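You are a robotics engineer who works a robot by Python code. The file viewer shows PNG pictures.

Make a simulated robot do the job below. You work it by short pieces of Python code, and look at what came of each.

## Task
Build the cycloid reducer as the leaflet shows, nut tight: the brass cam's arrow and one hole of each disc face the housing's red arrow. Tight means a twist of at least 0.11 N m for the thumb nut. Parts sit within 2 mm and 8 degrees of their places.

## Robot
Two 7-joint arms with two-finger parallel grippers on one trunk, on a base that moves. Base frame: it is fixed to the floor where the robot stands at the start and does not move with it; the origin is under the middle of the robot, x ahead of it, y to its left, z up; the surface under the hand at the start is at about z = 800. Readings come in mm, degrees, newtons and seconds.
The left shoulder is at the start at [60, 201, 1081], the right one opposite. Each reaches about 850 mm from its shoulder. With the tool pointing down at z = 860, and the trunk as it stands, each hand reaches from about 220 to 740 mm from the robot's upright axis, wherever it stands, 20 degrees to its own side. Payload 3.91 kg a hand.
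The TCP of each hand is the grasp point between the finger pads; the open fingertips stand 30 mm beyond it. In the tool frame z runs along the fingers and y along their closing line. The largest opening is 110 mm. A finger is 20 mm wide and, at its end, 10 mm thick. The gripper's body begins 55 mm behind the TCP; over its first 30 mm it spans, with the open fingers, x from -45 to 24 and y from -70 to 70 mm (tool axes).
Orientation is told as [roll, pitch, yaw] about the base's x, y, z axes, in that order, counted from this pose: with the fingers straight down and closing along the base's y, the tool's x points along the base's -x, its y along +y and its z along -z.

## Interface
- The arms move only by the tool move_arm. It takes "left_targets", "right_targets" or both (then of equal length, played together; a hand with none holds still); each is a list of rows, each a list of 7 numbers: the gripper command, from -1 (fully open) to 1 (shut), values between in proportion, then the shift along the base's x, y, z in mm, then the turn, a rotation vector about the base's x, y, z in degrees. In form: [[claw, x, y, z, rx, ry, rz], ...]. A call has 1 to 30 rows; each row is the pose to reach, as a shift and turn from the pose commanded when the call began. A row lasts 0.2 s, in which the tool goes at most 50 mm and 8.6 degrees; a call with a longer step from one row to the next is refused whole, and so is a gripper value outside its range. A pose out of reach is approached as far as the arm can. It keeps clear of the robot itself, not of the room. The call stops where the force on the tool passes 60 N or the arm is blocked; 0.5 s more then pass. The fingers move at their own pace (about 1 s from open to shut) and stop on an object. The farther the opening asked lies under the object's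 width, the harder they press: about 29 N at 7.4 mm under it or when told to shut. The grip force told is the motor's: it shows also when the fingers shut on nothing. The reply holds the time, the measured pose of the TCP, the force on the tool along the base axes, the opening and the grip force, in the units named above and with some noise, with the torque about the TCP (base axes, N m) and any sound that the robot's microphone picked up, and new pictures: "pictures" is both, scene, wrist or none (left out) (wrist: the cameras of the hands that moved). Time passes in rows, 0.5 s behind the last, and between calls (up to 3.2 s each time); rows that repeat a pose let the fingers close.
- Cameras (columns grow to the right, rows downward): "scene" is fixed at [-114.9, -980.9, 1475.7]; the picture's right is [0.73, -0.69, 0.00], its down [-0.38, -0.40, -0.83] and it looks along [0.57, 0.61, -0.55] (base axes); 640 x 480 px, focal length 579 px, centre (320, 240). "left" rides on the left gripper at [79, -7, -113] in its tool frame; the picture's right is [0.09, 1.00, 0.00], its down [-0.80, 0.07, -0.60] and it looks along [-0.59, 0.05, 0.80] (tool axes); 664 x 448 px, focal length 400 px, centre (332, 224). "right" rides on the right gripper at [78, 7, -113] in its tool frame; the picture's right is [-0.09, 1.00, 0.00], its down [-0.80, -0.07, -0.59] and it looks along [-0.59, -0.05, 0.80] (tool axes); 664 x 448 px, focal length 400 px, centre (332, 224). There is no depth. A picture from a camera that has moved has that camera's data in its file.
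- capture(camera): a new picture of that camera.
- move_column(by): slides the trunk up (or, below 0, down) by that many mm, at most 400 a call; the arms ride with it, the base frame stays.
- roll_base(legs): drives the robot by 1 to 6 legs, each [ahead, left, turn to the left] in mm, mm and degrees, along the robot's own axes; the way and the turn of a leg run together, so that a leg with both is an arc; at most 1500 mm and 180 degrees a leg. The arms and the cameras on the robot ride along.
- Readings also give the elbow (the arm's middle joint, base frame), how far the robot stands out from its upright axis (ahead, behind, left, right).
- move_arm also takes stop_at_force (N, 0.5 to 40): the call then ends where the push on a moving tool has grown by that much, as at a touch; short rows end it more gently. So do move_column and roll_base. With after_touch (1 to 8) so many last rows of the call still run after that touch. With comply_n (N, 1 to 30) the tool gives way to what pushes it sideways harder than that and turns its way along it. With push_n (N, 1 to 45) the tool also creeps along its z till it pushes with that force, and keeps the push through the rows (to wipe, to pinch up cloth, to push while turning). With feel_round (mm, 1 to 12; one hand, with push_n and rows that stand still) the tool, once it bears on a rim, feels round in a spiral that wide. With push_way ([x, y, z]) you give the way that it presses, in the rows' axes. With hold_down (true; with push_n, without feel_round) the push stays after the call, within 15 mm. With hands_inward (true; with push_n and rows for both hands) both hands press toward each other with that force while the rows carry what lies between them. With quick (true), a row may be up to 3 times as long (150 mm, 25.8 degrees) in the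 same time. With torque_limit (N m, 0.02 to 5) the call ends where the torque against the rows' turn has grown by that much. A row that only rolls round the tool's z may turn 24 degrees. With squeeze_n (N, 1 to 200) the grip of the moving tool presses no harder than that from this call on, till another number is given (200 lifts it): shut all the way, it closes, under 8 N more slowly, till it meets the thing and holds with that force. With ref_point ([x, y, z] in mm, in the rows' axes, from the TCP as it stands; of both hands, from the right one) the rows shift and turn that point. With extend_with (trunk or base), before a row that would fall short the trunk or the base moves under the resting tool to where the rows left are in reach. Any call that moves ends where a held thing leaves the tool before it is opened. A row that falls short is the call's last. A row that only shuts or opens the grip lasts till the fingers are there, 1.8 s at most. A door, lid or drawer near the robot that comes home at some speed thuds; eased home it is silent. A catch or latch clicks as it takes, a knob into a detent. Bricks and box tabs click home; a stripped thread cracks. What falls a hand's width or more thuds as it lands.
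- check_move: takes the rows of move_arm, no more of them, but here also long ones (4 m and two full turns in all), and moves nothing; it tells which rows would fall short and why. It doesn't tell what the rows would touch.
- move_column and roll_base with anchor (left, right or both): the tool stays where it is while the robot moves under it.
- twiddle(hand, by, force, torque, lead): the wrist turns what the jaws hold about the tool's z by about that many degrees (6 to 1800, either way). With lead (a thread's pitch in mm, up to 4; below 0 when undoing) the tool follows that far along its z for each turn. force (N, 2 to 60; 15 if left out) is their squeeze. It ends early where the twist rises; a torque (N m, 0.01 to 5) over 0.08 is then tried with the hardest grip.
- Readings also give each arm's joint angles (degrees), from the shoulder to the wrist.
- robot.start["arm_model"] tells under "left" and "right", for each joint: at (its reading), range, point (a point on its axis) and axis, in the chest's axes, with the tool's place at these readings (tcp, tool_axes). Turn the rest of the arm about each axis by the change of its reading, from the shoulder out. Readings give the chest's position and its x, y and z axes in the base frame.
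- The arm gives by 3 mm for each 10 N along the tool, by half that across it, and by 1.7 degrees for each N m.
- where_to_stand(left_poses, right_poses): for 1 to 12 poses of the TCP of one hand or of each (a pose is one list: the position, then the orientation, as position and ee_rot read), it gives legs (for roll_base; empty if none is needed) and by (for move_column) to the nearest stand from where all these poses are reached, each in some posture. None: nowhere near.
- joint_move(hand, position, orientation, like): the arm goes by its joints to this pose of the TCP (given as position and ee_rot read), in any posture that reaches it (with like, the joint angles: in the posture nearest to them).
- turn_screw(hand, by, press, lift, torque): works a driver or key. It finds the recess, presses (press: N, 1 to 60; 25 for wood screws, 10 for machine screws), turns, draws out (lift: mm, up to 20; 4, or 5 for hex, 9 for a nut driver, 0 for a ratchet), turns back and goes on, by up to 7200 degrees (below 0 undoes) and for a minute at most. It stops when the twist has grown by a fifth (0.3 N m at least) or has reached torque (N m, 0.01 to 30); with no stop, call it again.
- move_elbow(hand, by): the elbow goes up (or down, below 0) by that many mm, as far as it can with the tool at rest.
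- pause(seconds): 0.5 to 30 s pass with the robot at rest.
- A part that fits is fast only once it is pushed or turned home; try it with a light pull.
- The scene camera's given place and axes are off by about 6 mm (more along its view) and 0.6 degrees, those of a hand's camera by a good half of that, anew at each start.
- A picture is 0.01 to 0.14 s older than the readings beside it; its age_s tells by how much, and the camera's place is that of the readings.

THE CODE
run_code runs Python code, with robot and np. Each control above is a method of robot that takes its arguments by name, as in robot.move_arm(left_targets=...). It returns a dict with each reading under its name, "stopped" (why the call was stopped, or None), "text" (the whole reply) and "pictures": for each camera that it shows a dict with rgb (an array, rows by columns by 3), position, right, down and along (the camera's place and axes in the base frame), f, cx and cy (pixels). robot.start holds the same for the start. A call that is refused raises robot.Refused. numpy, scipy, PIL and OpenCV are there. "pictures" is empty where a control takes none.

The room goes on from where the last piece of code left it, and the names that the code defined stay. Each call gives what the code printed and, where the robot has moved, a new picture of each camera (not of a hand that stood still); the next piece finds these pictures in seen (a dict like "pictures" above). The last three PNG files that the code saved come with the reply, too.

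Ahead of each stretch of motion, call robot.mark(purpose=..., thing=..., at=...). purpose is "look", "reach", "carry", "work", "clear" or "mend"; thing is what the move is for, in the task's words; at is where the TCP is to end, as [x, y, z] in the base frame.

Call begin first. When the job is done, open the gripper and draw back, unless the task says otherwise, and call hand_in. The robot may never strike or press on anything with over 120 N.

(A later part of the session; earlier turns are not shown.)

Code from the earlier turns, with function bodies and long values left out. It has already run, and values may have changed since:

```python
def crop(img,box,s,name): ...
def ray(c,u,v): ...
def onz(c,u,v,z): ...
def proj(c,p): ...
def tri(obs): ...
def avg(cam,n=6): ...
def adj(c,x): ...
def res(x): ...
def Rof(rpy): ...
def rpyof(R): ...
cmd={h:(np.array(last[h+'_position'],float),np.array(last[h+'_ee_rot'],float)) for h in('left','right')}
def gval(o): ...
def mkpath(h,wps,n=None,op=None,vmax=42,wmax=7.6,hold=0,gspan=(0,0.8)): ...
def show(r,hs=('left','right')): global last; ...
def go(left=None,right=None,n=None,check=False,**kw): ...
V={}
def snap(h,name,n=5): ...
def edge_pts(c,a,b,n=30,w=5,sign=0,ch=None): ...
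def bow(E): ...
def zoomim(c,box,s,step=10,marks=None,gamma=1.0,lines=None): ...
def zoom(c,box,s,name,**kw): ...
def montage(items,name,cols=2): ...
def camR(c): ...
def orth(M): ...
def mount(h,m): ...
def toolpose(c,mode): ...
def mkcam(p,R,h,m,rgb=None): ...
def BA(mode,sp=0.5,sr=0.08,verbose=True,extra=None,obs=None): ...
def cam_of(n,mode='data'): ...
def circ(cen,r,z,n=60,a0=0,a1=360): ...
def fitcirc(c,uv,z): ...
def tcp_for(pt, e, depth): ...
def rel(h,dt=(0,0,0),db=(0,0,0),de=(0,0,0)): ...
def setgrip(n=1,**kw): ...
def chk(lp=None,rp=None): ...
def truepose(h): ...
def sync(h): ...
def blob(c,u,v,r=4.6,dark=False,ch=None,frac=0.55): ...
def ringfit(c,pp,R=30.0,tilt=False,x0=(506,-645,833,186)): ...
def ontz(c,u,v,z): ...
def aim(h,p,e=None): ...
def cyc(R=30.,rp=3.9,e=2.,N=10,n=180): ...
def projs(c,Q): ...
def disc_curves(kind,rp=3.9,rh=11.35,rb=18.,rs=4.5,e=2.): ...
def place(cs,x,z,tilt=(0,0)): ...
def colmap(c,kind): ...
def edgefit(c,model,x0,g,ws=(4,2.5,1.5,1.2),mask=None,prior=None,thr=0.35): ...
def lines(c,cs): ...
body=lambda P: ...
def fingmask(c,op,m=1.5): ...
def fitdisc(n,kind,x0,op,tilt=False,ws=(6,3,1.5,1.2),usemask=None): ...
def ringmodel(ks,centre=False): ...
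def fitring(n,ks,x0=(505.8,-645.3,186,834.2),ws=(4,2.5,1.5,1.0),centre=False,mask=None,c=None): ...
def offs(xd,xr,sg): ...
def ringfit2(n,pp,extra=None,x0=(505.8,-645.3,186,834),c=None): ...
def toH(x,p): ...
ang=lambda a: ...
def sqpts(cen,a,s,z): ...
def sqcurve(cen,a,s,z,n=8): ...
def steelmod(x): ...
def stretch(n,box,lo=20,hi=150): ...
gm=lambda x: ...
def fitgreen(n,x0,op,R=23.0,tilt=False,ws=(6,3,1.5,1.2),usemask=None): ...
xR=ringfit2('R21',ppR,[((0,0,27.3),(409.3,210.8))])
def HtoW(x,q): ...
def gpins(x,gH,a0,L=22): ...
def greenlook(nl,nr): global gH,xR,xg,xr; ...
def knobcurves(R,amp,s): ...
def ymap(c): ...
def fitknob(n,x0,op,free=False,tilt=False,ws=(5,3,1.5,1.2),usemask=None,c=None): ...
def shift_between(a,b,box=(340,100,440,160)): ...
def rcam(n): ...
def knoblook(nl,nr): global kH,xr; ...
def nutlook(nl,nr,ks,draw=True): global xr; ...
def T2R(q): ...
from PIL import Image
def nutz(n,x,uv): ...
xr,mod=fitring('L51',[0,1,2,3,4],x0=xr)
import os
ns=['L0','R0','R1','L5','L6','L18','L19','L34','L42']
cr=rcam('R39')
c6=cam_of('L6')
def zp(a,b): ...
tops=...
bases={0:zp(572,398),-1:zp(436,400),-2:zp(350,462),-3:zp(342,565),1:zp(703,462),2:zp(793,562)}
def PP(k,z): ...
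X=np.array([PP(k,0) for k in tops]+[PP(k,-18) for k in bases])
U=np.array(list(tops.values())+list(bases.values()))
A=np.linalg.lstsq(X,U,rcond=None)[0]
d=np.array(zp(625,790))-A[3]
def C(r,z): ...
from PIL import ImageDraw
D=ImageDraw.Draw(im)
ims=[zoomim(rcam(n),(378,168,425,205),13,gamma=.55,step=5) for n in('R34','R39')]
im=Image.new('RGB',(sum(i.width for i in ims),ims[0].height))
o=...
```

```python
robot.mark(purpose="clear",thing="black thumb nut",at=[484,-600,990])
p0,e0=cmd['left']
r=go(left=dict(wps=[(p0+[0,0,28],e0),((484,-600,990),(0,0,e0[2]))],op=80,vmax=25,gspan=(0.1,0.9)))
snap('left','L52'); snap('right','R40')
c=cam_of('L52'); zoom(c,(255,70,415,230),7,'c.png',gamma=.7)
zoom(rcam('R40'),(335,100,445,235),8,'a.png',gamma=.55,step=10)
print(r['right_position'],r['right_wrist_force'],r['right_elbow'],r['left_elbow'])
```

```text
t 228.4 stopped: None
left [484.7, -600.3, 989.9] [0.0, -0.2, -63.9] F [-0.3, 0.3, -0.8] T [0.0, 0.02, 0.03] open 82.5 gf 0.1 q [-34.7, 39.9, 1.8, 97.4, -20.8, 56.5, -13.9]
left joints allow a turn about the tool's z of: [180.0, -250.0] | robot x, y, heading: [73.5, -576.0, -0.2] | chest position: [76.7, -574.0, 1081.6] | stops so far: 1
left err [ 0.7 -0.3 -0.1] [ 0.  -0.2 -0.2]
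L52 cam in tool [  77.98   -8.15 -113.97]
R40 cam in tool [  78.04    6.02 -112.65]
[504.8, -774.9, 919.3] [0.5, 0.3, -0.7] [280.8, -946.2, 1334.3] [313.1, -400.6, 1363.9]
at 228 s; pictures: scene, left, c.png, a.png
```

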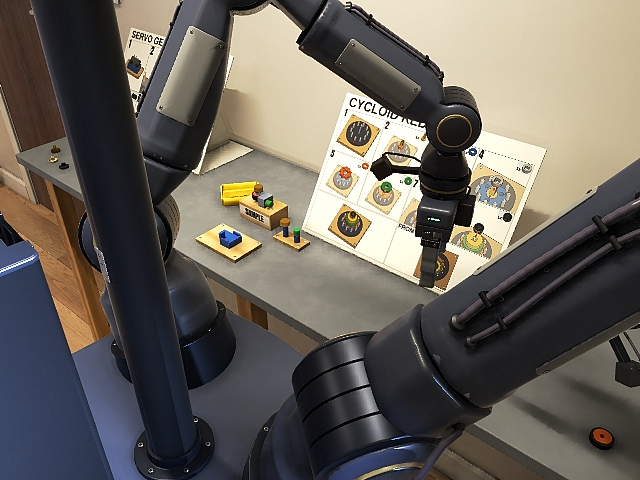

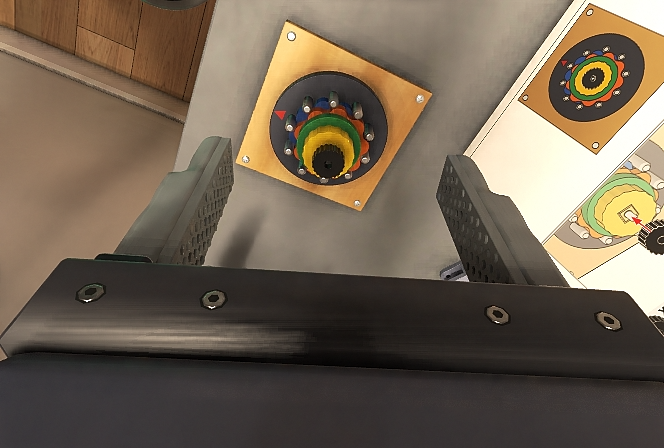

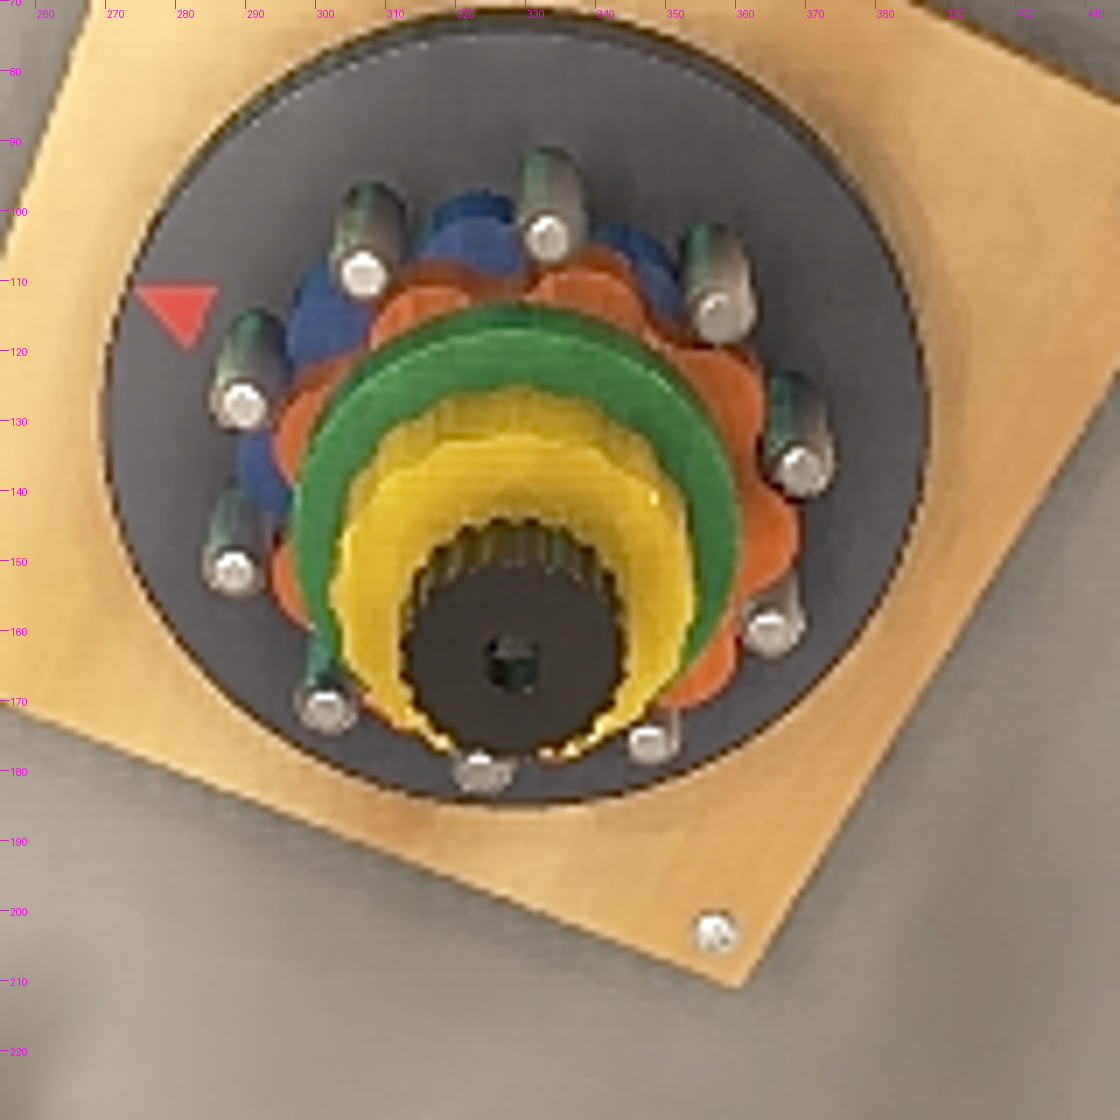

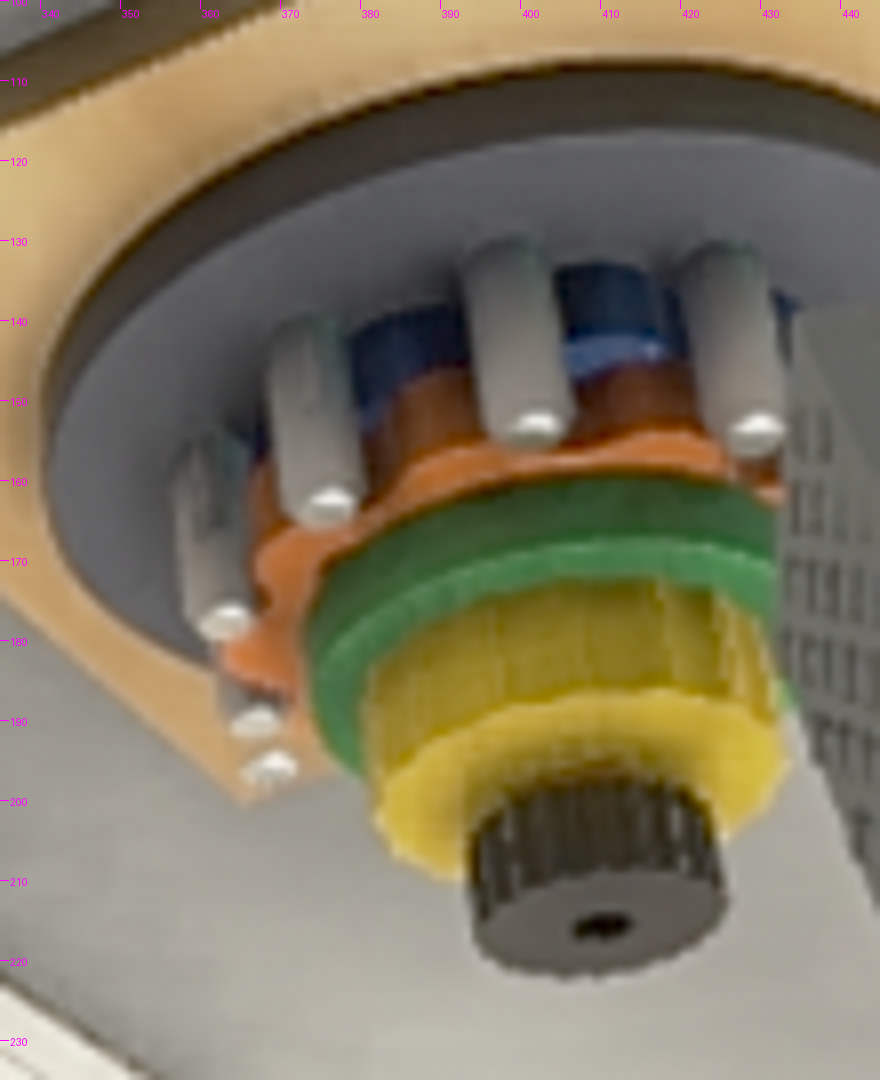

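```python
import cv2
img=np.clip(V['L52']['rgb'],0,255).astype('uint8')
# leaflet top view, rectified by its four plate screws
src=np.float32([[525.3,98.0],[590.3,12.0],[661,52],[595.3,145.7]])
zoom(cam_of('L52'),(515,0,664,160),7,'a.png',gamma=.9,step=10)
zoom(cam_of('L52'),(540,150,664,290),7,'b.png',gamma=.9,step=10)
c=cam_of('L52'); x,mod=fitring('L52',[-2,-1,0,1,2,3,4,5,6],x0=xr)
g=np.linspace(-52,52,700); GX,GY=np.meshgrid(g,g); a=np.radians(x[2])
P=np.c_[x[0]-GX.ravel()*np.cos(a)-GY.ravel()*np.sin(a),x[1]-GX.ravel()*np.sin(a)+GY.ravel()*np.cos(a),np.full(GX.size,x[3]-2)]
Q=projs(c,P).astype('float32')-.5
Image.fromarray(cv2.remap(img,Q[:,0].reshape(700,700),Q[:,1].reshape(700,700),cv2.INTER_CUBIC)).save('c.png')
```

```text
L52 ring [ 504.35 -645.17  185.82  834.97    2.18    1.6 ] rms 0.29 148 in tool [-48.29  -0.92 155.83]
at 228 s; pictures: a.png, b.png, c.png
```

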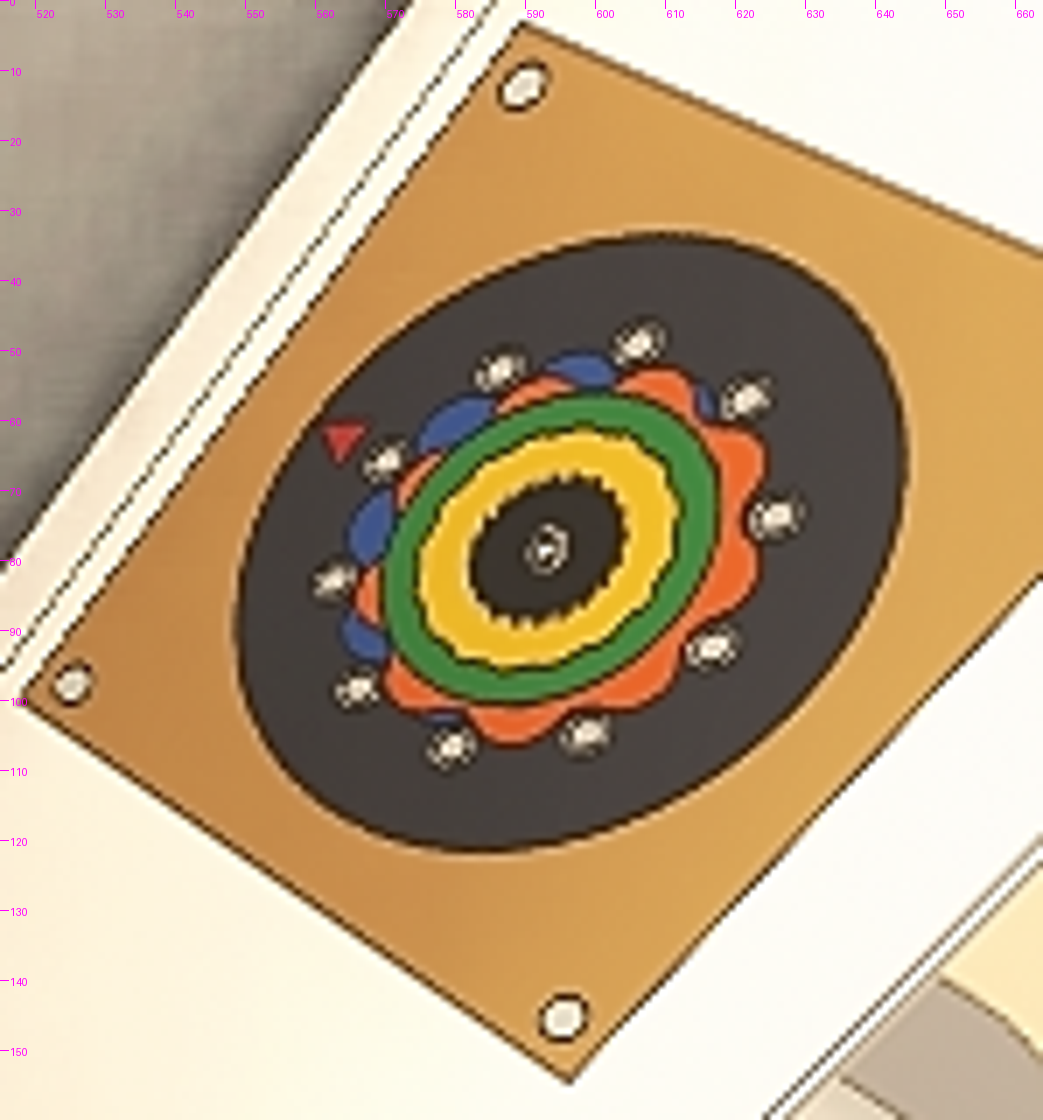

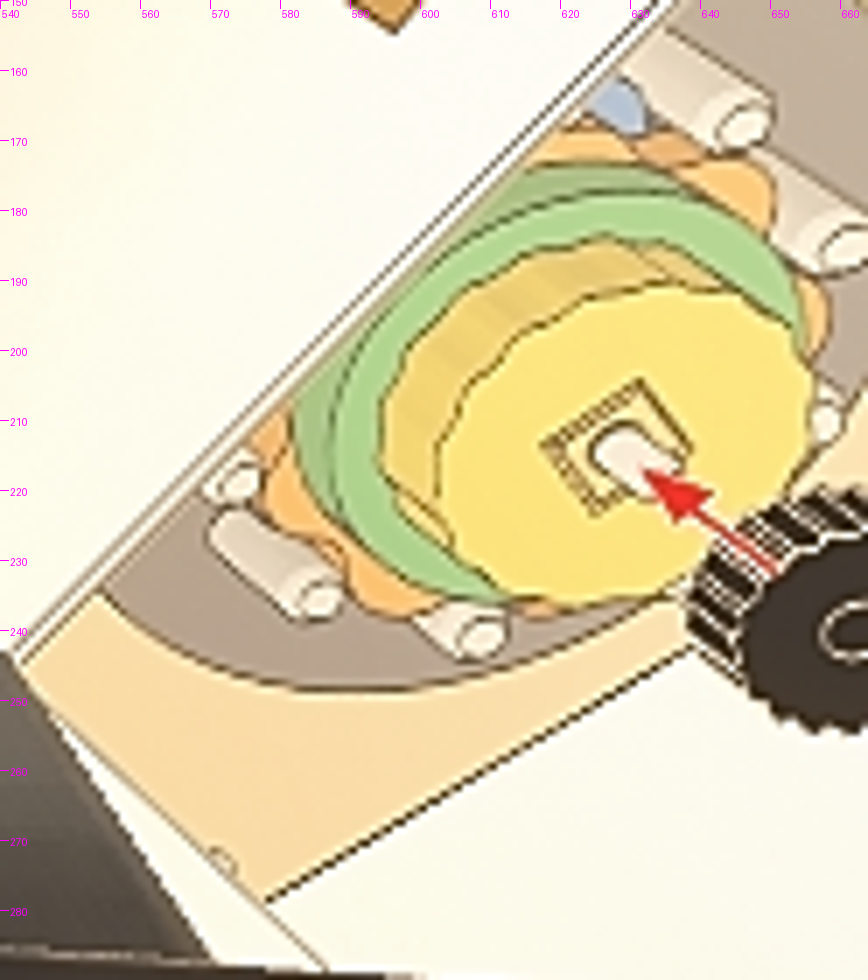

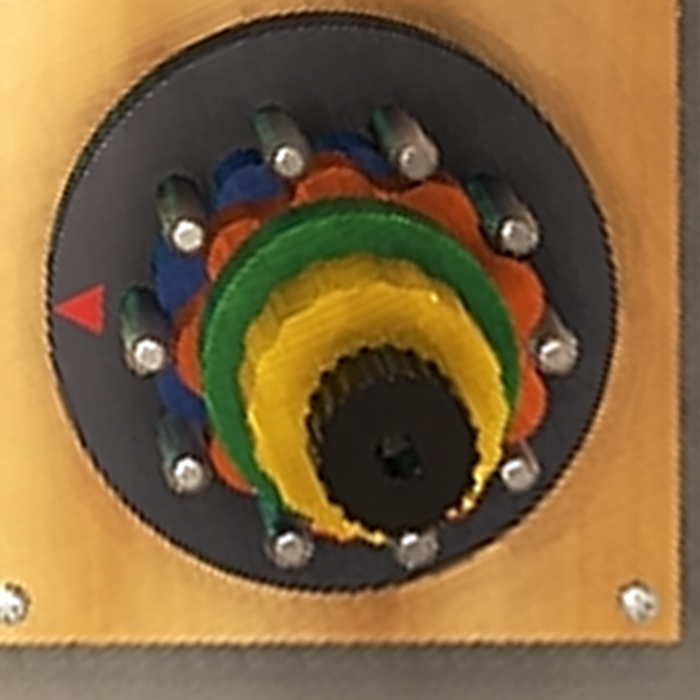

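Request:
hand_in()

```text
Handed in.
```

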